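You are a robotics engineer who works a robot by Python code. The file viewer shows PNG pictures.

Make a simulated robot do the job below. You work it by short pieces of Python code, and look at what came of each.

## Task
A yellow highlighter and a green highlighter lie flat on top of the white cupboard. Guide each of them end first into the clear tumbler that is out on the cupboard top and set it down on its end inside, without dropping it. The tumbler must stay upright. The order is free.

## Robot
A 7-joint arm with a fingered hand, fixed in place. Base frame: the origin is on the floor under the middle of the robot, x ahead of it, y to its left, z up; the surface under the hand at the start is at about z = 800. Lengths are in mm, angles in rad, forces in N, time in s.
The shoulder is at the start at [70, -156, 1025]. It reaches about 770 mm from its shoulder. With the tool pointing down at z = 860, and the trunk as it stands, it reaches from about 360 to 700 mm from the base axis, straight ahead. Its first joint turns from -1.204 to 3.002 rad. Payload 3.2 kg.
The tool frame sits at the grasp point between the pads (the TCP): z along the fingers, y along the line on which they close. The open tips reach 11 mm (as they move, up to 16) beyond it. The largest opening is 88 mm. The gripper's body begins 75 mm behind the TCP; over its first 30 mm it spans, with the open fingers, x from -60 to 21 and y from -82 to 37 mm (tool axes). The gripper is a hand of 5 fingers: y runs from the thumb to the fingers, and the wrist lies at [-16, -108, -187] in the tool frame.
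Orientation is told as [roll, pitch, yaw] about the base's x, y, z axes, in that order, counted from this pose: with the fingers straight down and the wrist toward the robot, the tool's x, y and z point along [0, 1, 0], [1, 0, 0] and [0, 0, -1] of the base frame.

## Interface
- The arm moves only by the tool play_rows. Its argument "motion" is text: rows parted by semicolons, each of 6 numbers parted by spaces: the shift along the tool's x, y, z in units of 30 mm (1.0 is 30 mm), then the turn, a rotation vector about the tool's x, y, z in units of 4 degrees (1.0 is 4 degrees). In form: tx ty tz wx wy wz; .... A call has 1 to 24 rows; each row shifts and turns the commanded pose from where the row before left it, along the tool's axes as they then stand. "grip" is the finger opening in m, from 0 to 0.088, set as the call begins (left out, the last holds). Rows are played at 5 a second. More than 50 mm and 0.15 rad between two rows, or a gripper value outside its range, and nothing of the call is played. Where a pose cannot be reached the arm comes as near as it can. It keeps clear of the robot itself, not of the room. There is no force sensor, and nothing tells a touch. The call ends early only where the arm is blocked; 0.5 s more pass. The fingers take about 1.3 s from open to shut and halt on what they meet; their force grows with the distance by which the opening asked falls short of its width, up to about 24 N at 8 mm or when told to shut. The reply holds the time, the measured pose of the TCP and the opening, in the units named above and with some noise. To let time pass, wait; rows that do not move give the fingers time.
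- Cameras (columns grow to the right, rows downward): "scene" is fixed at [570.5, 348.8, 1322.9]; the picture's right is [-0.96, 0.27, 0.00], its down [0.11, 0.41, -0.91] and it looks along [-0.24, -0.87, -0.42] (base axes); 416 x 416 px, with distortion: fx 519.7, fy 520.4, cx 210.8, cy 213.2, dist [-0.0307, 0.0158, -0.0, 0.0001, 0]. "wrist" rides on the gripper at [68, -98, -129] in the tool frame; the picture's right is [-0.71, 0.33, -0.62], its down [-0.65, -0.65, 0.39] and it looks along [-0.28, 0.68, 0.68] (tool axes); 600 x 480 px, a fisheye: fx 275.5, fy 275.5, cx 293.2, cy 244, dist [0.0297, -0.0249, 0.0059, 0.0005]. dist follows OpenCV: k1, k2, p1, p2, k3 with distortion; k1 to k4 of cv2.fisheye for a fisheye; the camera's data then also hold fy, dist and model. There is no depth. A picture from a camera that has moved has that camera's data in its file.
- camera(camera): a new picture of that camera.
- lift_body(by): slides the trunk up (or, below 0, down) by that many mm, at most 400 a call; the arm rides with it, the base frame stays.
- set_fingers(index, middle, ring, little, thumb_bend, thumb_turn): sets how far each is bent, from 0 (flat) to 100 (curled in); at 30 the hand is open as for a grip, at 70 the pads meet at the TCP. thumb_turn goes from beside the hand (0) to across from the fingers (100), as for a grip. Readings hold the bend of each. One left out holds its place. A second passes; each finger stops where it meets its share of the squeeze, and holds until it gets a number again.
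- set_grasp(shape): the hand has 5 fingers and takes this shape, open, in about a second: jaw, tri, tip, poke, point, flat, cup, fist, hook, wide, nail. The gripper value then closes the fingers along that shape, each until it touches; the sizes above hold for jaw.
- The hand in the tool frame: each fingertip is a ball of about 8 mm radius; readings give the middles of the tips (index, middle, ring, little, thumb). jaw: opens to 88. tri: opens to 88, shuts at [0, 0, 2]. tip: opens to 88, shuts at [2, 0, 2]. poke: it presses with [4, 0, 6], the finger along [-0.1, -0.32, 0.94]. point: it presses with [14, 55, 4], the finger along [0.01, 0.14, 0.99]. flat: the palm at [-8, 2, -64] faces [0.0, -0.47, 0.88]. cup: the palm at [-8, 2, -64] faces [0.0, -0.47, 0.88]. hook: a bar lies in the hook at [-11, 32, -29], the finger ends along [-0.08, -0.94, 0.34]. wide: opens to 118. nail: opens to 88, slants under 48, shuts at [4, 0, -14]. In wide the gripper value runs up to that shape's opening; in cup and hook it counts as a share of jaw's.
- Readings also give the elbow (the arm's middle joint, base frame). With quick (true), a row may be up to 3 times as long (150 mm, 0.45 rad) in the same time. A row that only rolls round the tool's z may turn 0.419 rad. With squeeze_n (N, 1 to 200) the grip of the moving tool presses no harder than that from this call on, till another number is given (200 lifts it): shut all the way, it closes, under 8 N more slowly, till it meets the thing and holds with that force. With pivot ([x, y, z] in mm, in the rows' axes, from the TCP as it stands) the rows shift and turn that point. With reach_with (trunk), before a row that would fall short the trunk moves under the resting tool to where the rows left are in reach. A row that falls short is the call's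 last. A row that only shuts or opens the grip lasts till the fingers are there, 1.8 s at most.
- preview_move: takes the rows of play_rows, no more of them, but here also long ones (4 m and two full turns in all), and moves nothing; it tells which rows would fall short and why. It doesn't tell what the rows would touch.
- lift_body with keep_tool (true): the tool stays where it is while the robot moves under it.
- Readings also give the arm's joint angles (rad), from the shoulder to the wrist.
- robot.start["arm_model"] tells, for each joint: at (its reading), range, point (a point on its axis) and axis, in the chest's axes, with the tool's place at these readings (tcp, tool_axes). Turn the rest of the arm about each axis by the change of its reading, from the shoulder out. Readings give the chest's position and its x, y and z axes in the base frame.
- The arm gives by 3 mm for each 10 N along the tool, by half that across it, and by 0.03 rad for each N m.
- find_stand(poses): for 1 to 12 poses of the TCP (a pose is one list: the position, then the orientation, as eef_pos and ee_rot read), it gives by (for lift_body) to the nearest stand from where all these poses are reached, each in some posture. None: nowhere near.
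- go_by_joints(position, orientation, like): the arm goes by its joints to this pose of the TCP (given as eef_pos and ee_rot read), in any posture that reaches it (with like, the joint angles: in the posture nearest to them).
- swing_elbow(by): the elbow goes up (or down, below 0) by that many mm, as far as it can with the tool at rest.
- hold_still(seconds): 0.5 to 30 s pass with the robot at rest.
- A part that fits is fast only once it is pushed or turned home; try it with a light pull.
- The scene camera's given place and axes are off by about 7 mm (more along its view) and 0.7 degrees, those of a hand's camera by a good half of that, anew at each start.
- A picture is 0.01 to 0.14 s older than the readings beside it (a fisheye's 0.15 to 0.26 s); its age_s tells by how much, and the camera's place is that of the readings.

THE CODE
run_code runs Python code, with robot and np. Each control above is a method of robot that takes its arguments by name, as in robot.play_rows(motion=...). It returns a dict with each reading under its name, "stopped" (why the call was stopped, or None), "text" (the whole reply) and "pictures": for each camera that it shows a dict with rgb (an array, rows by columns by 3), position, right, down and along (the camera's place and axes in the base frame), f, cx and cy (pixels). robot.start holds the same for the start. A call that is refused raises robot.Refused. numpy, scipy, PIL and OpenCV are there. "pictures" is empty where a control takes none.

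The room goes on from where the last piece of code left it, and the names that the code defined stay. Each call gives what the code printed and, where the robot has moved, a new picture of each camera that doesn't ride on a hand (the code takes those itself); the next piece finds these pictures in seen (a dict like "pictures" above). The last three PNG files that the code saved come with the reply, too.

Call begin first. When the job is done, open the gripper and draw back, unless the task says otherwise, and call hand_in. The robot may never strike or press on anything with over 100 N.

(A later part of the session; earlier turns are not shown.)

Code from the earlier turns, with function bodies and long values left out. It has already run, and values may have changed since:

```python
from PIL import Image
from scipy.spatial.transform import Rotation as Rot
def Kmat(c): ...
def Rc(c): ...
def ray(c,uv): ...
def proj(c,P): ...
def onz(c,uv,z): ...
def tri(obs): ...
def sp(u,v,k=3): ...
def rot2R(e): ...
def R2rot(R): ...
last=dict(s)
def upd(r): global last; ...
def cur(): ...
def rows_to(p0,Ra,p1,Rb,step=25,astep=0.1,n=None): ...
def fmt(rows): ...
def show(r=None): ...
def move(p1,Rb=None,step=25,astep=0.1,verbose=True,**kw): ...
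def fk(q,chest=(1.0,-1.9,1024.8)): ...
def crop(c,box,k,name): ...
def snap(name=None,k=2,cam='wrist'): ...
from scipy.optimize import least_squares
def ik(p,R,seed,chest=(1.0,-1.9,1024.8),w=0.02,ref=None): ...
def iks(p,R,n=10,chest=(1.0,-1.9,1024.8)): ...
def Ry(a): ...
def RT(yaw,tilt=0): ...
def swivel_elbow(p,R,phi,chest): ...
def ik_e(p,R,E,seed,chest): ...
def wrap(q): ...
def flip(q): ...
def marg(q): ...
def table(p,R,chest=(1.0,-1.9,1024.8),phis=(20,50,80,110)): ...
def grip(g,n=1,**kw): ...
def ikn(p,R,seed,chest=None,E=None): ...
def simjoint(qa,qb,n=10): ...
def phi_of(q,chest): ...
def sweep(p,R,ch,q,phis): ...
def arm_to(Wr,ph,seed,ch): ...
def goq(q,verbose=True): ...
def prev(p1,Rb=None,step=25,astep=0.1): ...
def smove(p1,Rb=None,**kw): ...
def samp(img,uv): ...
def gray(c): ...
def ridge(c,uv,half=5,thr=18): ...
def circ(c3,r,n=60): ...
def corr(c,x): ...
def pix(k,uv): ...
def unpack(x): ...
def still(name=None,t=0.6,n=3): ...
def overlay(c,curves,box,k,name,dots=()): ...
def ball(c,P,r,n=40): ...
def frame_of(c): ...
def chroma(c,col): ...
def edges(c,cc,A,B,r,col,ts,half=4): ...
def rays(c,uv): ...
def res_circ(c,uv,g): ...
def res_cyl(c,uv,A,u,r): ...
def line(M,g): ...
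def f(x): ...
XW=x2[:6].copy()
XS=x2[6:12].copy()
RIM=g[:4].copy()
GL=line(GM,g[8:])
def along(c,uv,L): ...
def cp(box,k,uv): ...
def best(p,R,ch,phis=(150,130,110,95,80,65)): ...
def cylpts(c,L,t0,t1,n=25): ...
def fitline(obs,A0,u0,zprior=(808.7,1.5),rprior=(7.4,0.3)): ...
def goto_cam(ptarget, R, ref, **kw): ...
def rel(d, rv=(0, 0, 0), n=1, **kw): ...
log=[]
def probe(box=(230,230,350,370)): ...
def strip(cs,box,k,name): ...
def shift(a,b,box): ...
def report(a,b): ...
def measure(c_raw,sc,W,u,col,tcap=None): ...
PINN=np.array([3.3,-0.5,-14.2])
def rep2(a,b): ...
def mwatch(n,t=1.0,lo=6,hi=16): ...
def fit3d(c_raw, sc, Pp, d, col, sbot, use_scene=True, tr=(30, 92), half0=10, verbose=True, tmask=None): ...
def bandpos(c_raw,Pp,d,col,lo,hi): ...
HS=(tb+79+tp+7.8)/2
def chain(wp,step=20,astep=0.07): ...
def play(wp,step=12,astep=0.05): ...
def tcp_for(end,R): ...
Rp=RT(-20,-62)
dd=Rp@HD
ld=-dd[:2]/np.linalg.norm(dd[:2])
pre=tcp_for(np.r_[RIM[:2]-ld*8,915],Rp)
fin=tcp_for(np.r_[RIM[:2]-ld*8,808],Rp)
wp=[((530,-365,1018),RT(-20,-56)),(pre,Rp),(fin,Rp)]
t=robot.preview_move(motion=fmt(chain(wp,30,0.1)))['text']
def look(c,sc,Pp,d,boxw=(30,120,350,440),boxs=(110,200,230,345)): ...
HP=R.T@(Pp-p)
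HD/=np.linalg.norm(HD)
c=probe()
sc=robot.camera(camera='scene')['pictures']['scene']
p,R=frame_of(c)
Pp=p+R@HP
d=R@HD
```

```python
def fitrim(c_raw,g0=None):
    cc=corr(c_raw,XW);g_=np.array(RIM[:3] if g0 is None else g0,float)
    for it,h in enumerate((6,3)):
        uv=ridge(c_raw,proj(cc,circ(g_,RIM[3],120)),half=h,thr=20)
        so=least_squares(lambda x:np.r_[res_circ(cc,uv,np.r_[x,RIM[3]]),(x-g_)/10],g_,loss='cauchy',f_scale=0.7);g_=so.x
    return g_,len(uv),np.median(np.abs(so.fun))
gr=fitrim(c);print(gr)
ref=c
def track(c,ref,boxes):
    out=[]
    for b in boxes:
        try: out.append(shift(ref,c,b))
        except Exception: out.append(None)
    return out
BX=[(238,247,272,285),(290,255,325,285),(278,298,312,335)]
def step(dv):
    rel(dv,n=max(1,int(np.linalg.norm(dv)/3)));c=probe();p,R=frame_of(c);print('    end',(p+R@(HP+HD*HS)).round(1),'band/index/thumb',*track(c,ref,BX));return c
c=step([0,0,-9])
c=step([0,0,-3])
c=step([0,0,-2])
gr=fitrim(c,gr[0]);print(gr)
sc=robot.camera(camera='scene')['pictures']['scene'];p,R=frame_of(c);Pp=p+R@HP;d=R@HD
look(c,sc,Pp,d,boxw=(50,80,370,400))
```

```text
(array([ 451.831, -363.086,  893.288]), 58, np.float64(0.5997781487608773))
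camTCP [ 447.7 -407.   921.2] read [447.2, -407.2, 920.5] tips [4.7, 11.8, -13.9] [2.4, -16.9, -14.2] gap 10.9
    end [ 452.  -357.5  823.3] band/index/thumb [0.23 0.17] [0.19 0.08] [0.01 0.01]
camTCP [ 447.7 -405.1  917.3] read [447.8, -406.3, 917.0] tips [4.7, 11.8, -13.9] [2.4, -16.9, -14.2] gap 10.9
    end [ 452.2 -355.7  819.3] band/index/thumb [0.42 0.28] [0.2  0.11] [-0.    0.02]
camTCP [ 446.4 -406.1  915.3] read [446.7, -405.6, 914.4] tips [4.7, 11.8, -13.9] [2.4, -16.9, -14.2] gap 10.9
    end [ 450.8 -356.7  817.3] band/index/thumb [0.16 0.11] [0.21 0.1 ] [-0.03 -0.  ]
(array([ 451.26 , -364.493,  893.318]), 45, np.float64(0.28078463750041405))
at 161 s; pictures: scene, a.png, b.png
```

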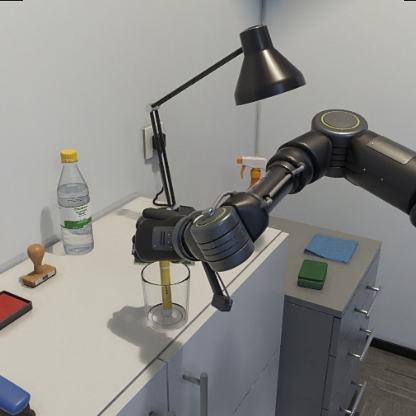

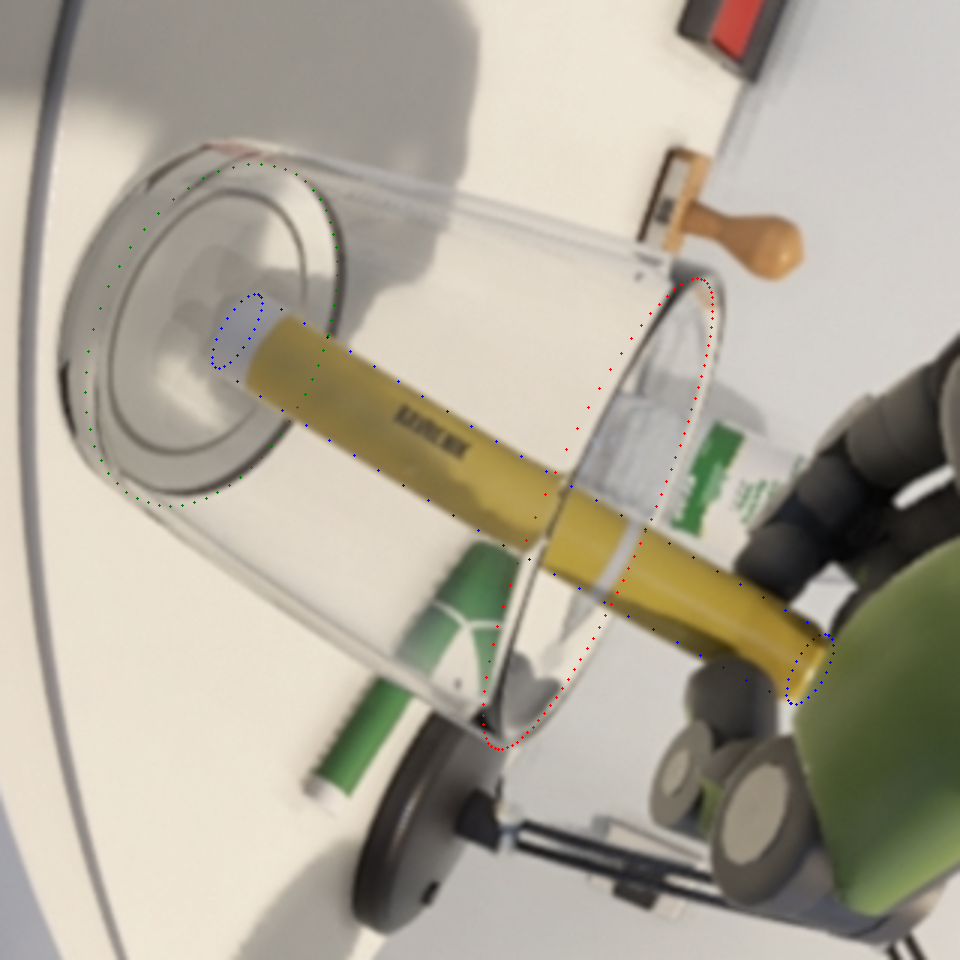

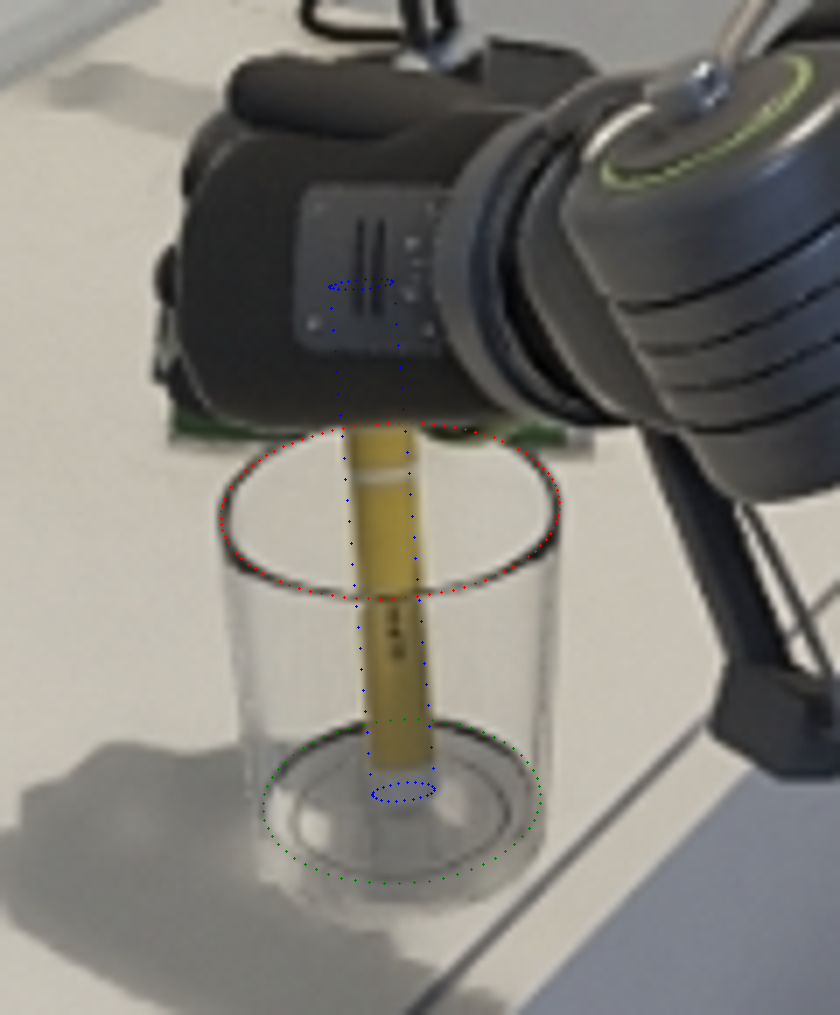

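```python
ref=c;BX=[(238,247,272,285),(290,255,325,285),(278,298,312,335),(122,178,156,216),(175,210,212,238)]
for i in range(6):
    c=step([0,0,-1.5]);tr=track(c,ref,BX)
    if np.linalg.norm(tr[0])>0.8 or np.linalg.norm(tr[4])>0.9: break
sc=robot.camera(camera='scene')['pictures']['scene'];p,R=frame_of(c);Pp=p+R@HP;d=R@HD
look(c,sc,Pp,d,boxw=(50,80,370,400))
```

```text
camTCP [ 446.1 -405.9  913.5] read [446.4, -406.0, 913.6] tips [4.7, 11.8, -13.9] [0.5, -17.6, -13.7] gap 10.9
    end [ 450.3 -356.6  815.4] band/index/thumb [0.2  1.62] [ 0.03 -0.01] [0.86 0.57] [-1.85  3.72] [-1.27  3.08]
at 162 s; pictures: scene, a.png, b.png
```

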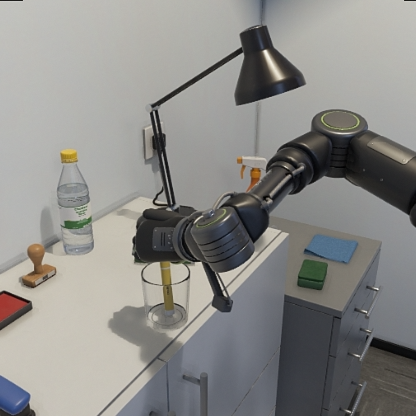

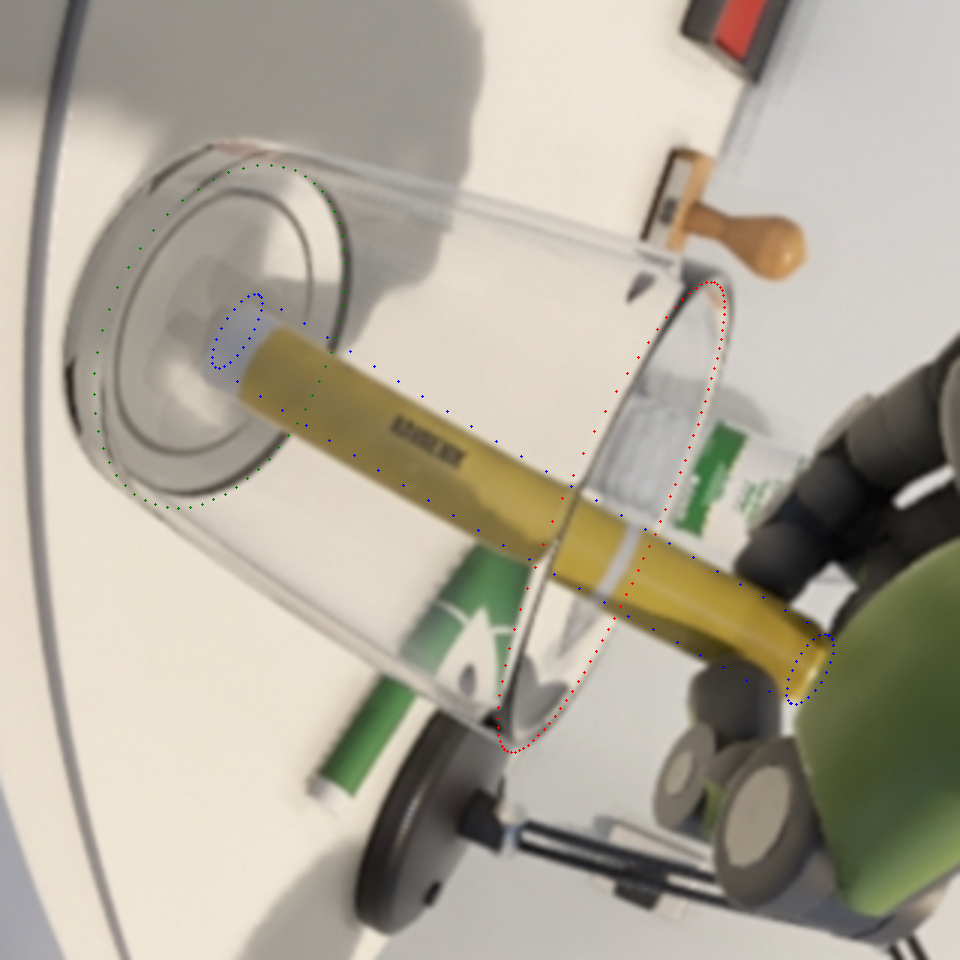

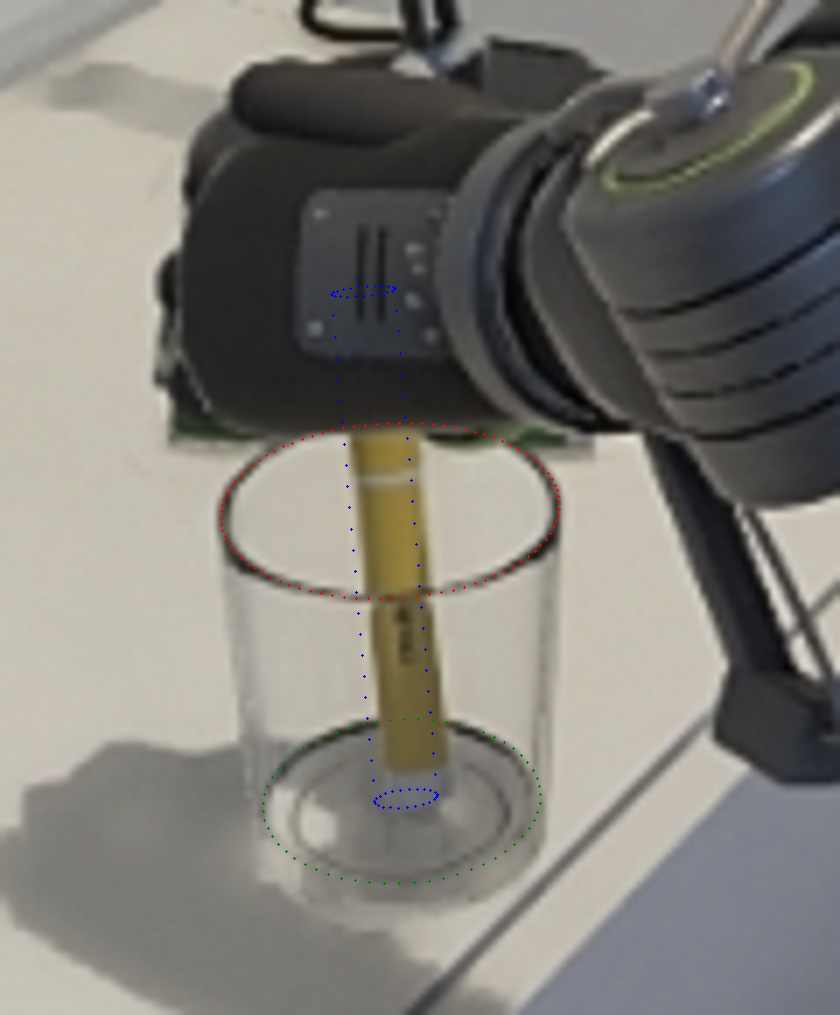

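```python
c1=c
c=step([0,0,-1.2])
strip([ref,c1,c],(90,140,340,350),2,'a.png')
gr=fitrim(c,gr[0]);print(gr)
p,R=frame_of(c);Pp,d=fit3d(c,None,p+R@HP,R@HD,'y',HS,use_scene=False,half0=6);print('end',Pp+d*HS,'at rim',Pp+d*(gr[0][2]-Pp[2])/d[2],'lean',np.degrees(np.arccos(-d[2])))
crop(robot.camera(camera='scene')['pictures']['scene'],(125,230,205,345),9,'b.png')
```

```text
camTCP [ 445.7 -404.6  912.8] read [446.4, -404.6, 913.4] tips [4.7, 11.8, -13.9] [0.5, -17.6, -13.7] gap 10.9
    end [ 450.  -355.2  814.8] band/index/thumb [0.46 1.8 ] [0.02 0.  ] [1.12 0.66] [-1.69  4.3 ] [-1.04  3.38]
(array([ 450.874, -364.115,  892.675]), 40, np.float64(0.38521147734567573))
n [35] rms 0.35 in tool: P [  2.802  -1.667 -14.005] d [ 0.977 -0.133  0.165]
end [ 446.635 -354.175  816.015] at rim [ 448.361 -382.265  892.675] lean 20.1585381906176
at 163 s; pictures: scene, a.png, b.png
```

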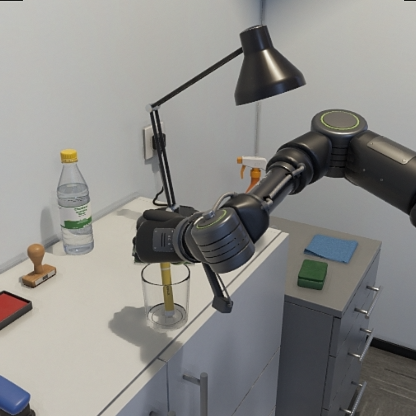

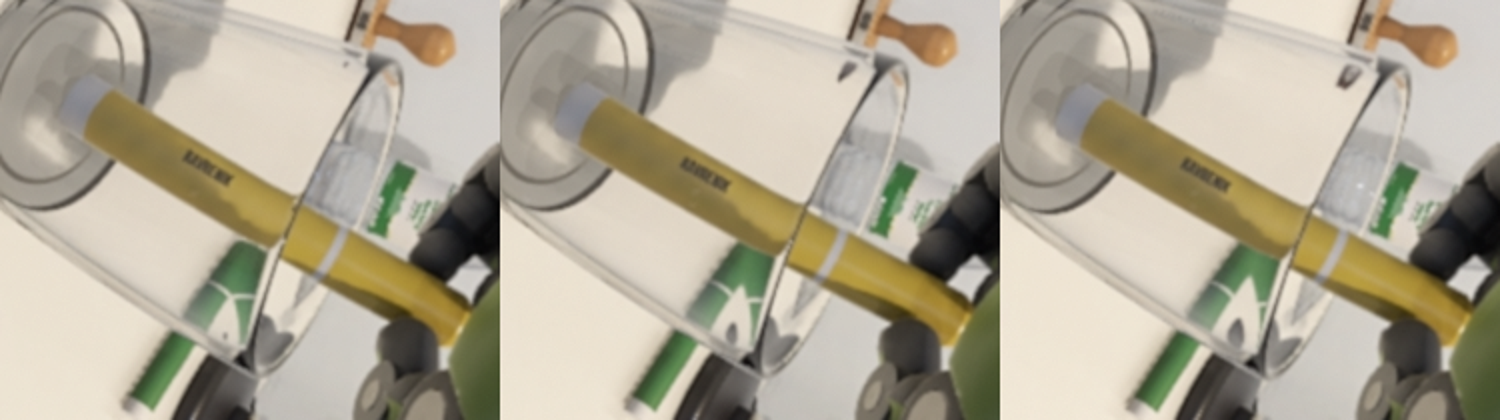

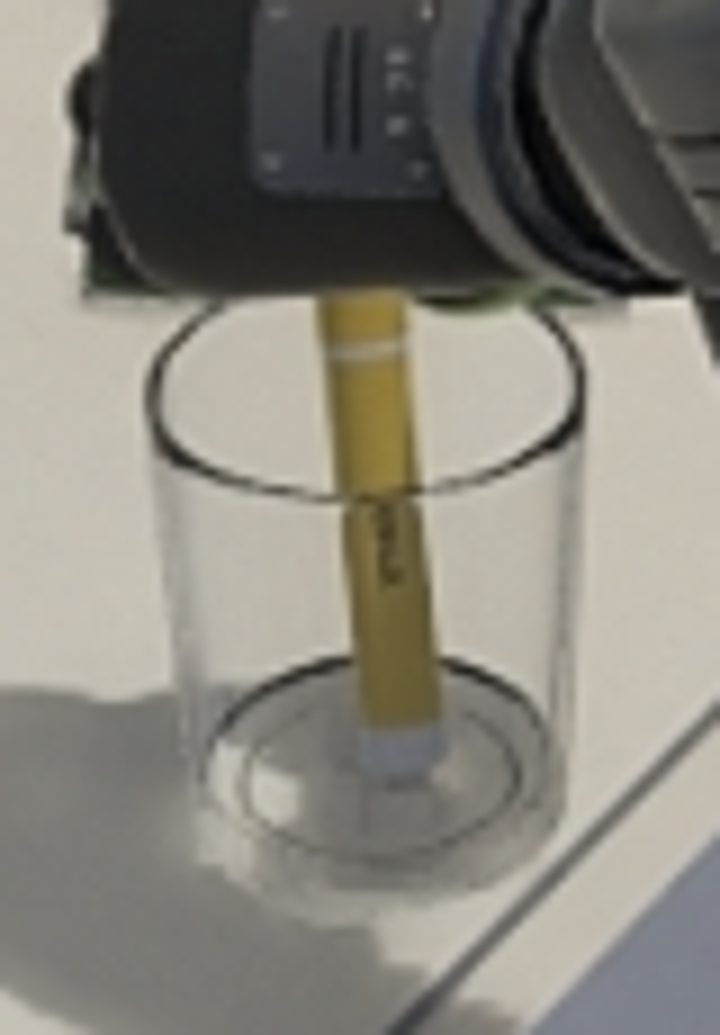

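```python
def pivot_about(Pw,axis,ang,extra=(0,0,0),n=4):
    p,R=frame_of(log[-1]);Q=Rot.from_rotvec(np.array(axis)*ang)
    return rel(Pw+Q.apply(p-Pw)-p+np.array(extra),np.array(axis)*ang,n=n)
ld=np.array([0.06,-1,0]);ld/=np.linalg.norm(ld);ax=np.cross([0,0,1],ld)
end=Pp+d*HS;contact=end+ld*6.9+[0,0,-2.5]
pivot_about(contact,ax,np.radians(5),(0,0,0.5))
c=probe();print(track(c,ref,BX))
gr=fitrim(c,gr[0]);print(gr)
p,R=frame_of(c);Pp,d=fit3d(c,None,p+R@HP,R@HD,'y',HS,use_scene=False,half0=6);print('end',Pp+d*HS,'at rim',Pp+d*(gr[0][2]-Pp[2])/d[2],'lean',np.degrees(np.arccos(-d[2])),'pinch',Pp)
sc=robot.camera(camera='scene')['pictures']['scene']
look(c,sc,Pp,d,boxw=(50,80,370,400))
```

```text
camTCP [ 446.  -413.6  907.3] read [446.9, -414.9, 909.3] tips [4.7, 11.8, -13.9] [0.5, -17.6, -13.7] gap 10.9
[array([2.1 , 2.33]), array([-0.31,  0.  ]), array([1.28, 0.78]), array([-4.32,  1.05]), array([0.68, 1.88])]
(array([ 451.274, -363.334,  891.598]), 50, np.float64(0.31351950286909025))
n [35] rms 0.60 in tool: P [  2.837  -1.628 -14.008] d [ 0.982 -0.168  0.086]
end [ 445.968 -346.713  819.606] at rim [ 448.506 -388.412  891.598] lean 30.126231998584228 pinch [ 449.247 -400.581  912.607]
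at 165 s; pictures: scene, a.png, b.png
```

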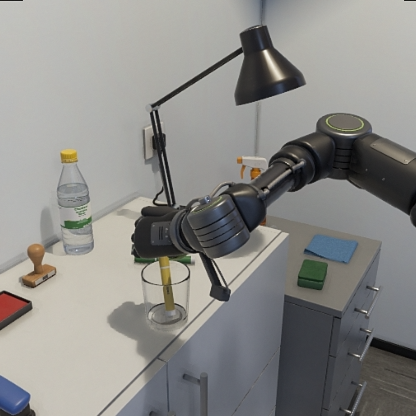

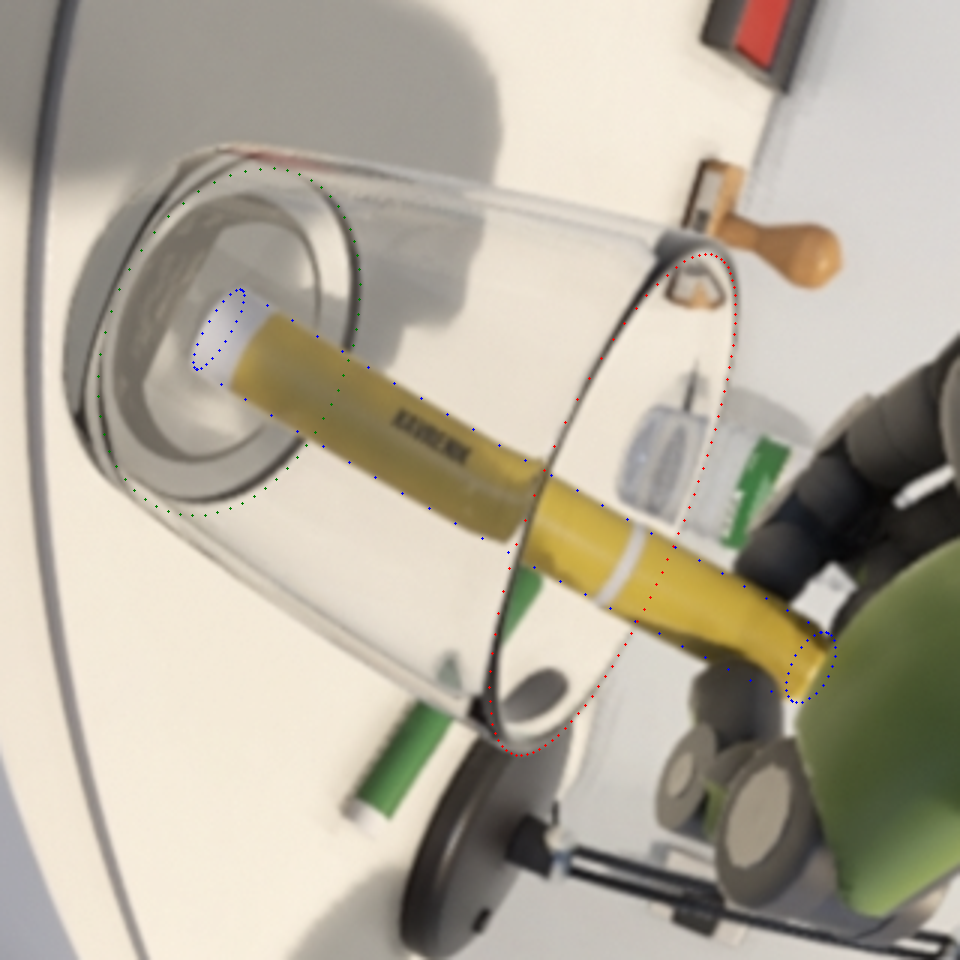

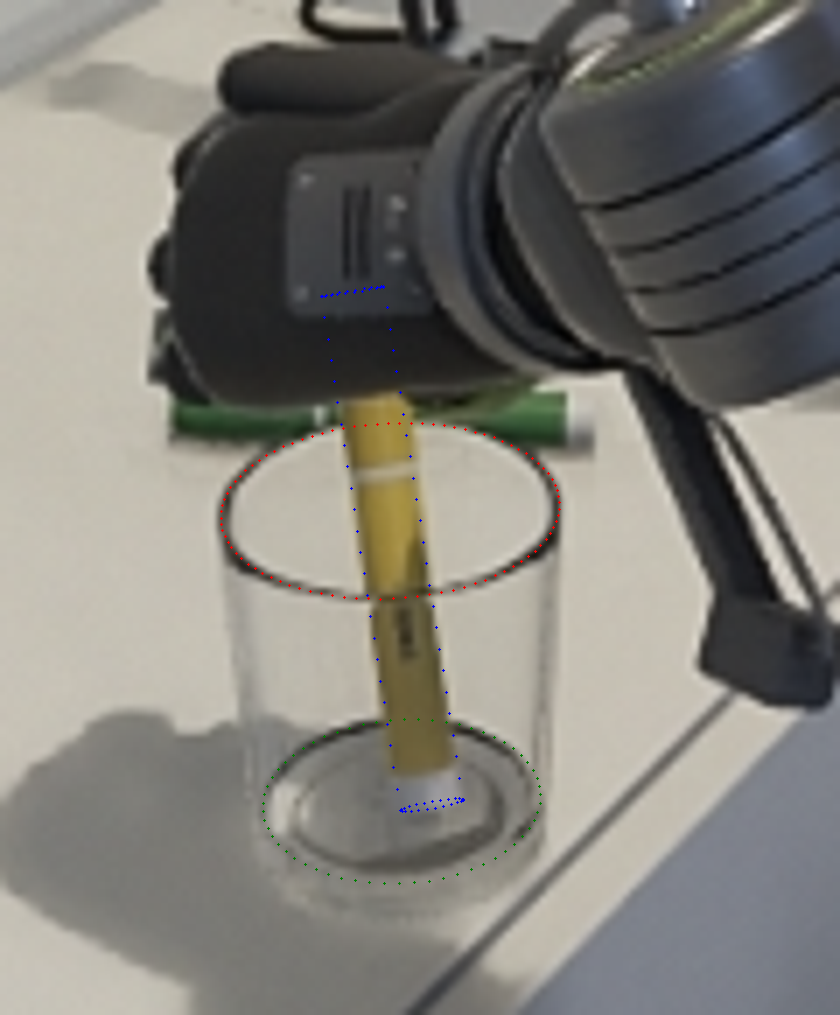

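```python
grip(0.027,3,squeeze_n=5)
c=probe();sc=robot.camera(camera='scene')['pictures']['scene']
crop(c,(50,80,370,400),3,'a.png');crop(sc,(110,200,230,345),7,'b.png')
```

```text
camTCP [ 446.1 -413.8  907.3] read [447.0, -415.1, 909.2] tips [4.1, 21.9, -12.9] [2.0, -22.0, -14.2] gap 26.7
at 167 s; pictures: scene, a.png, b.png
```

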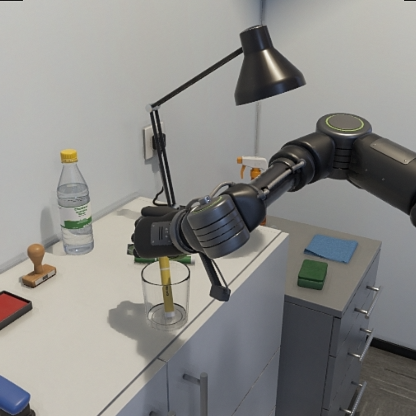

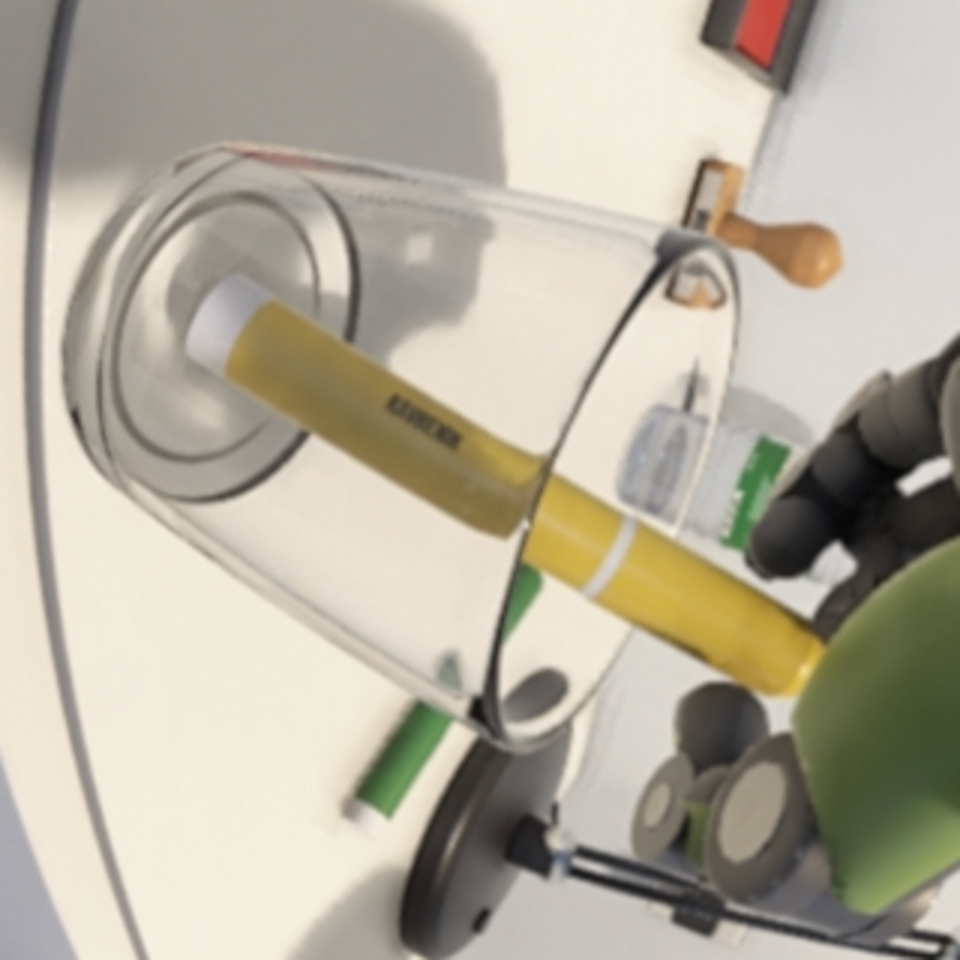

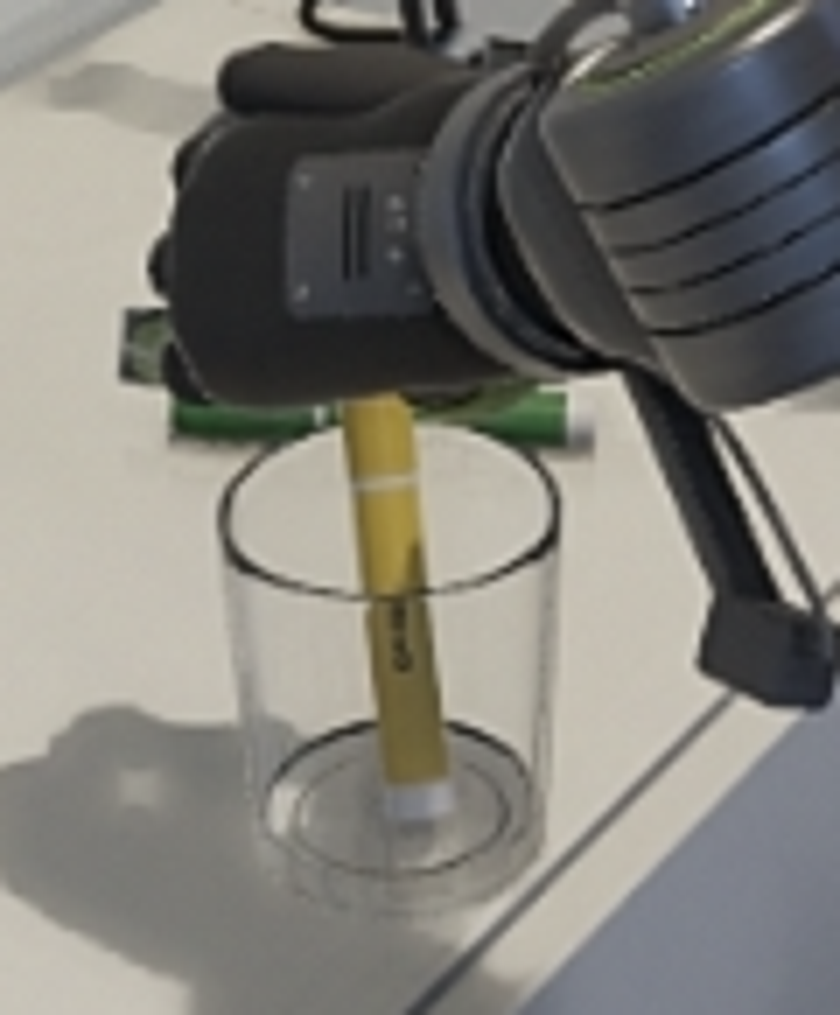

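```python
rel([0,6,35],n=5)
rel([0,4,45],n=4);show()
c=probe();sc=robot.camera(camera='scene')['pictures']['scene']
Image.fromarray(c['rgb']).resize((1200,960),Image.BICUBIC).save('w.png');crop(sc,(110,200,230,345),7,'b.png')
```

```text
t 169.4 pos [446.3, -403.6, 990.1] rot [-0.996, 0.036, -0.351] gap 26.7 stopped None 
 q [2.482, 1.276, 0.824, 2.012, -2.391, -1.831, 0.445] elbow [138.9, -386.5, 1093.1] chest [1.5, -1.5, 1033.7] 
 bend [71.0, 93.0, 95.0, 97.0, 45.0, 100.0] tips [[4.1, 21.9, -12.9], [-10.3, -0.2, -39.6], [-28.4, -5.3, -46.5], [-41.7, -7.0, -53.5], [2.0, -22.0, -14.2]]
camTCP [ 445.8 -403.2  989.6] read [446.4, -403.4, 989.9] tips [4.1, 21.9, -12.9] [2.0, -22.0, -14.2] gap 26.7
at 170 s; pictures: scene, w.png, b.png
```

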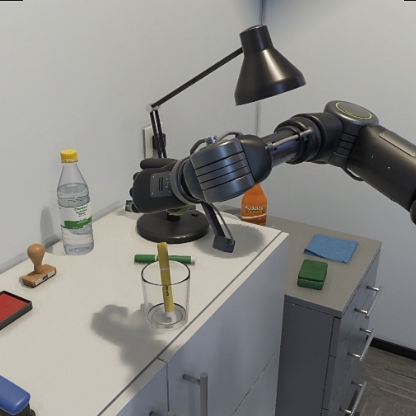

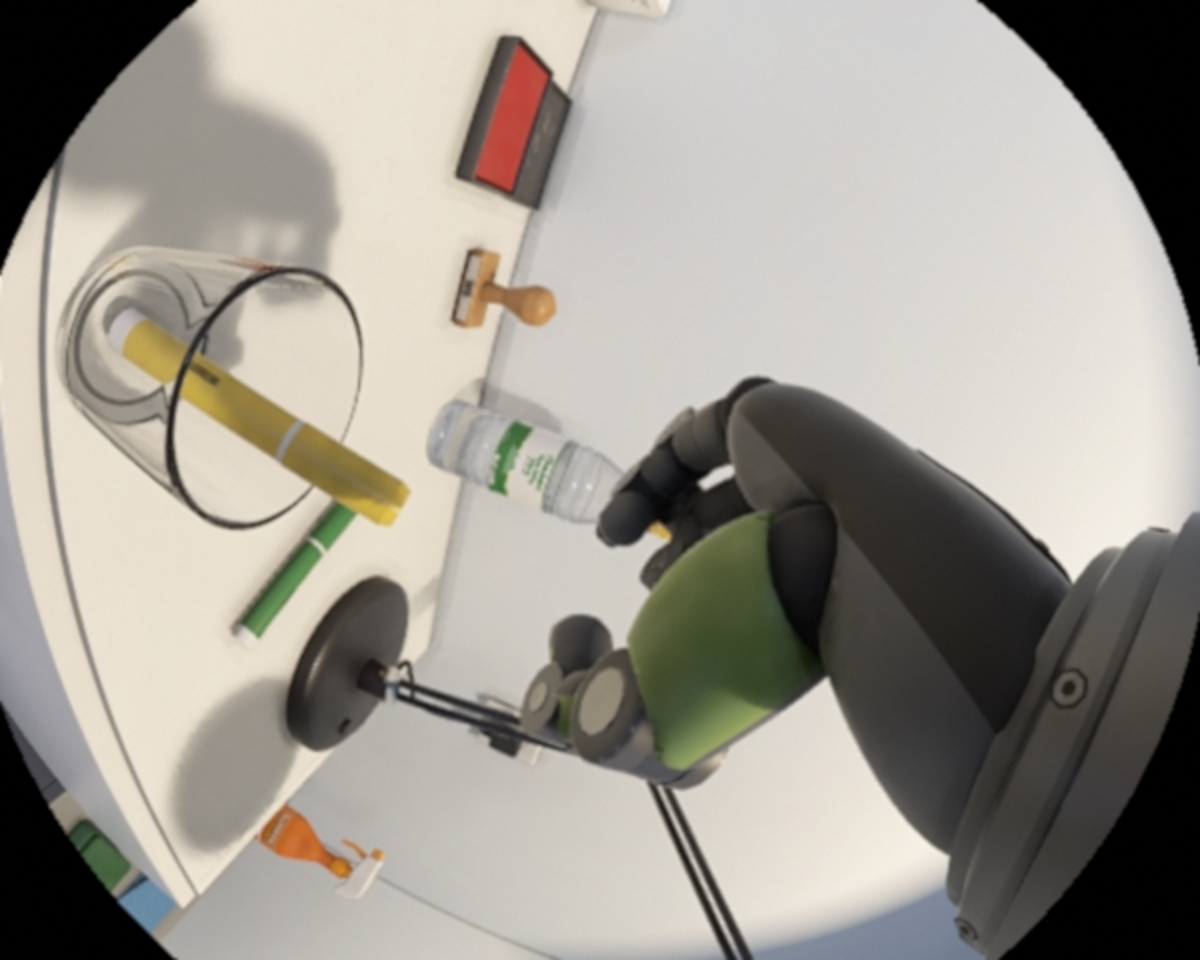

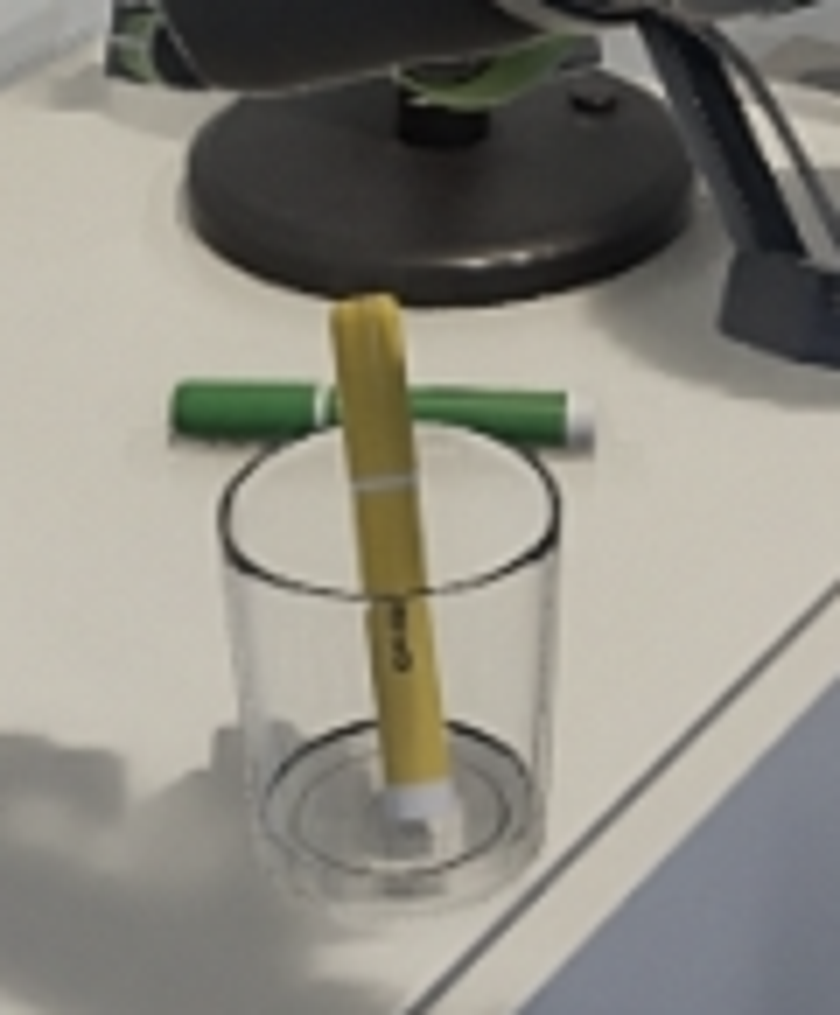

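```python
V1=c;SV1=sc
r=upd(robot.lift_body(by=70))
smove([460,-420,1020],RT(-40,-25),verbose=False)
smove([440,-450,985],RT(-65,0))
V2=still('w.png');SV2=robot.camera(camera='scene')['pictures']['scene']
```

```text
t 174.9 pos [439.7, -451.6, 985.7] rot [-0.001, 0.003, -1.128] gap 26.7 stopped None 
 q [2.44, 1.627, 0.944, 1.861, -2.175, -1.656, 1.272] elbow [88.4, -403.8, 1098.9] chest [0.6, -0.9, 1102.6] 
 bend [71.0, 93.0, 95.0, 97.0, 45.0, 100.0] tips [[4.1, 21.9, -12.9], [-10.3, -0.2, -39.6], [-28.4, -5.3, -46.5], [-41.7, -7.0, -53.5], [2.0, -22.0, -14.2]]
at 176 s; pictures: scene, w.png
```

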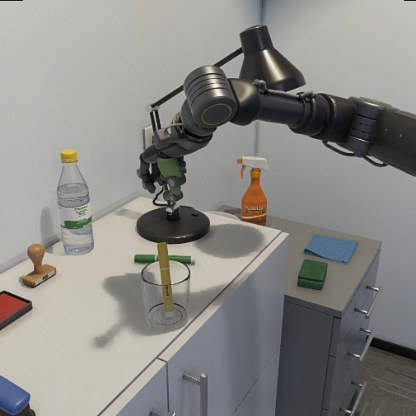

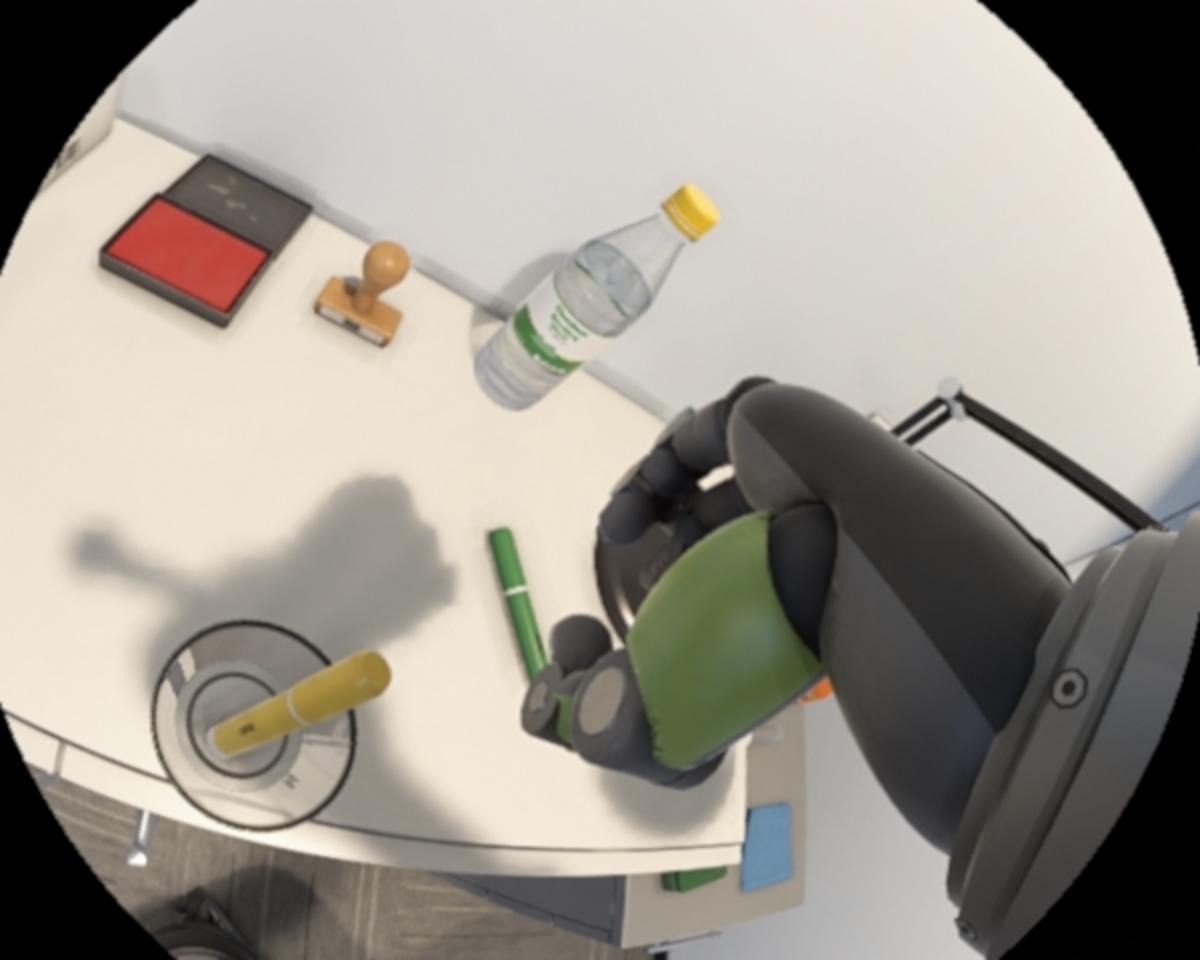

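```python
def fitfree(obs_raw,A,B,col,tr):
    for it in range(3):
        obs=[(cc,edges(cr,cc,A,B,7.4,col,np.linspace(*t_,14),half=7 if it==0 else 3)) for (cr,cc),t_ in zip(obs_raw,tr)]
        d=(B-A)/np.linalg.norm(B-A);a=np.cross(d,[0.9,0.1,0.1]);a/=np.linalg.norm(a);b=np.cross(d,a)
        def mk(x): return A+a*x[0]+b*x[1],B+a*x[2]+b*x[3]
        def f(x):
            A_,B_=mk(x);u_=(B_-A_)/np.linalg.norm(B_-A_);return np.concatenate([res_cyl(c_,uv,A_,u_,7.4) for c_,uv in obs if len(uv)])
        so=least_squares(f,np.zeros(4),loss='soft_l1');A,B=mk(so.x)
    print([len(o[1]) for o in obs],np.sqrt(np.mean(so.fun**2)));return A,B
cv1=corr(V1,XW);cv2_=corr(V2,XW);cs=corr(SV2,XS)
print('rim',fitrim(V1),fitrim(V2))
YBot,YTop=fitfree([(V1,cv1),(V2,cv2_),(SV2,cs)],np.array([446,-350,817.]),np.array([451,-408,923.]),'y',[(0.45,0.92),(0.15,0.92),(0.5,0.92)])
uy=(YTop-YBot)/np.linalg.norm(YTop-YBot);print(YBot,YTop,uy,np.degrees(np.arccos(uy[2])))
overlay(cv2_,[(cylpts(cv2_,(YBot,uy,7.4),0,121.5),'blue'),(circ(RIM[:3],RIM[3],90),'red'),(circ([*RIM[:2],813],33,60),'green')],(60,295,220,430),6,'a.png')
GW=GL[0]+GL[1]*(-60.6);ug=GL[1];YAW_G=np.degrees(np.arctan2(ug[1],ug[0]))-90;print(GW,YAW_G)
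Rg=RT(YAW_G-4,4);tg=GW+ug*14.5-Rg@PINN;print(tg)
def clearance(p,R,A,B):
    S=np.linspace(A,B,20)
    parts={'wrist':((-16,-108,-187),48),'flange':((-16,-72,-139),34),'bracket':((35,-90,-139),9),'cam':((72,-108,-139),19),'thumbbase':((0,-50,-80),22)}
    return {k:round(float(np.linalg.norm(S-(p+R@np.array(v[0])),axis=1).min()-v[1]-8),0) for k,v in parts.items()}
print(clearance(tg,Rg,YBot,YTop),clearance(tg+[0,0,30],Rg,YBot,YTop))
print(robot.preview_move(motion=fmt(chain([((tg[0],tg[1],930),Rg),(tg,Rg)],25,0.1)))['text'])
```

```text
rim (array([ 451.854, -361.813,  891.931]), 111, np.float64(0.34242364289835275)) (array([ 451.443, -362.524,  889.775]), 111, np.float64(0.15718214523405533))
[26, 28, 28] 0.49426573747575425
[ 449.44  -350.068  816.817] [ 448.44  -402.734  925.982] [-0.008 -0.435  0.901] 25.758642690192286
[ 359.06  -532.045  808.366] -107.50296510527929
[ 370.564 -536.028  793.971]
{'wrist': 31.0, 'flange': 53.0, 'bracket': 46.0, 'cam': 33.0, 'thumbbase': 88.0} {'wrist': 52.0, 'flange': 59.0, 'bracket': 57.0, 'cam': 45.0, 'thumbbase': 79.0}
every row is in reach
fingertips at the last pose, as now bent (base frame): [[367.0, -557.0, 809.0], [360.0, -531.0, 835.0], [345.0, -519.0, 841.0], [332.0, -512.0, 846.0], [381.0, -516.0, 810.0]]
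at 176 s; pictures: scene, a.png
```

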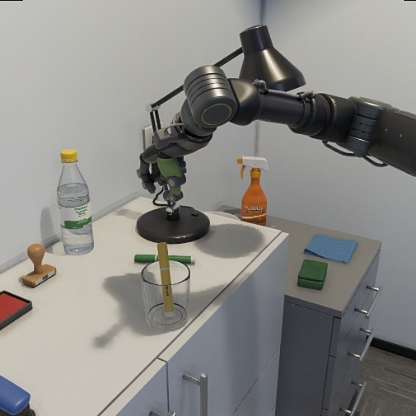

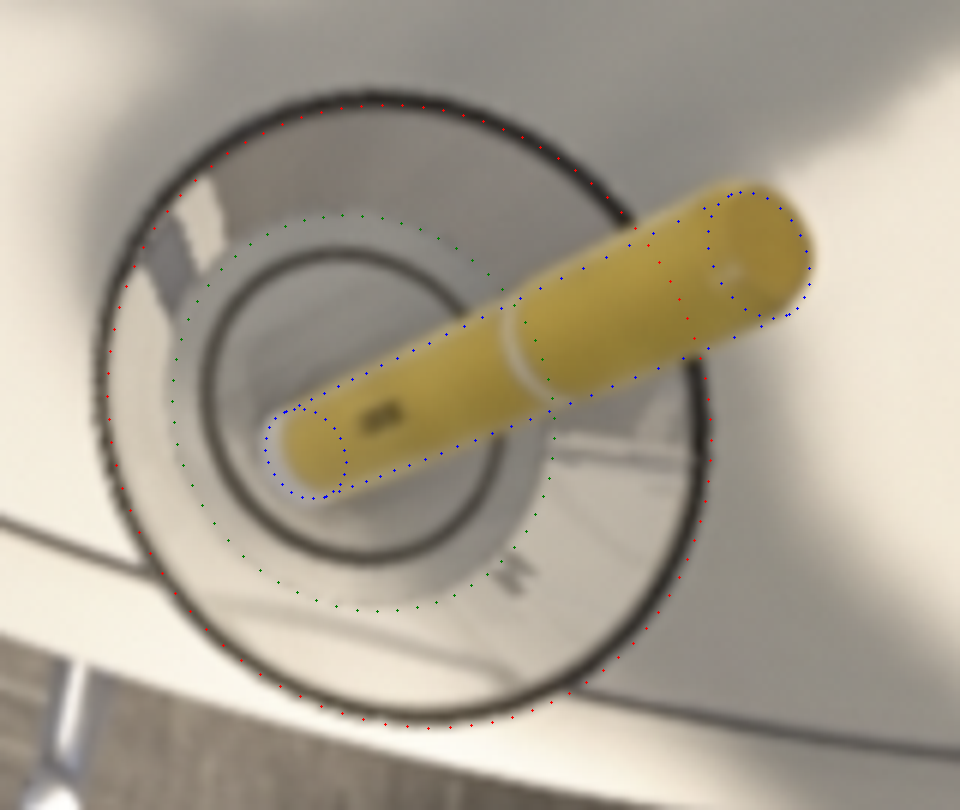

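```python
smove([tg[0],tg[1],930],Rg,verbose=False)
smove([tg[0],tg[1],845],Rg,step=15)
N1=probe();sc=robot.camera(camera='scene')['pictures']['scene']
c=corr(N1,XW);p,R=frame_of(N1)
overlay(c,[(cylpts(c,(GW,ug,7.4),0,122),'blue')]+[(ball(c,p+R@t,8),'red') for t in N1['tips'][[0,4]]],(100,190,360,400),5,'a.png')
Image.fromarray(N1['rgb']).resize((1200,960),Image.BICUBIC).save('w.png')
```

```text
t 179.8 pos [370.9, -534.7, 845.7] rot [0.071, -0.003, -1.95] gap 26.7 stopped None 
 q [2.248, 1.628, 0.695, 1.649, -2.238, -1.606, 2.066] elbow [83.6, -405.0, 1094.0] chest [0.1, -3.2, 1107.5] 
 bend [71.0, 93.0, 95.0, 97.0, 45.0, 100.0] tips [[4.1, 21.9, -12.9], [-10.3, -0.2, -39.6], [-28.4, -5.3, -46.5], [-41.7, -7.0, -53.5], [2.0, -22.0, -14.2]]
camTCP [ 370.2 -533.9  845.5] read [370.9, -534.6, 846.2] tips [4.1, 21.9, -12.9] [2.0, -22.0, -14.2] gap 26.7
at 180 s; pictures: scene, a.png, w.png
```

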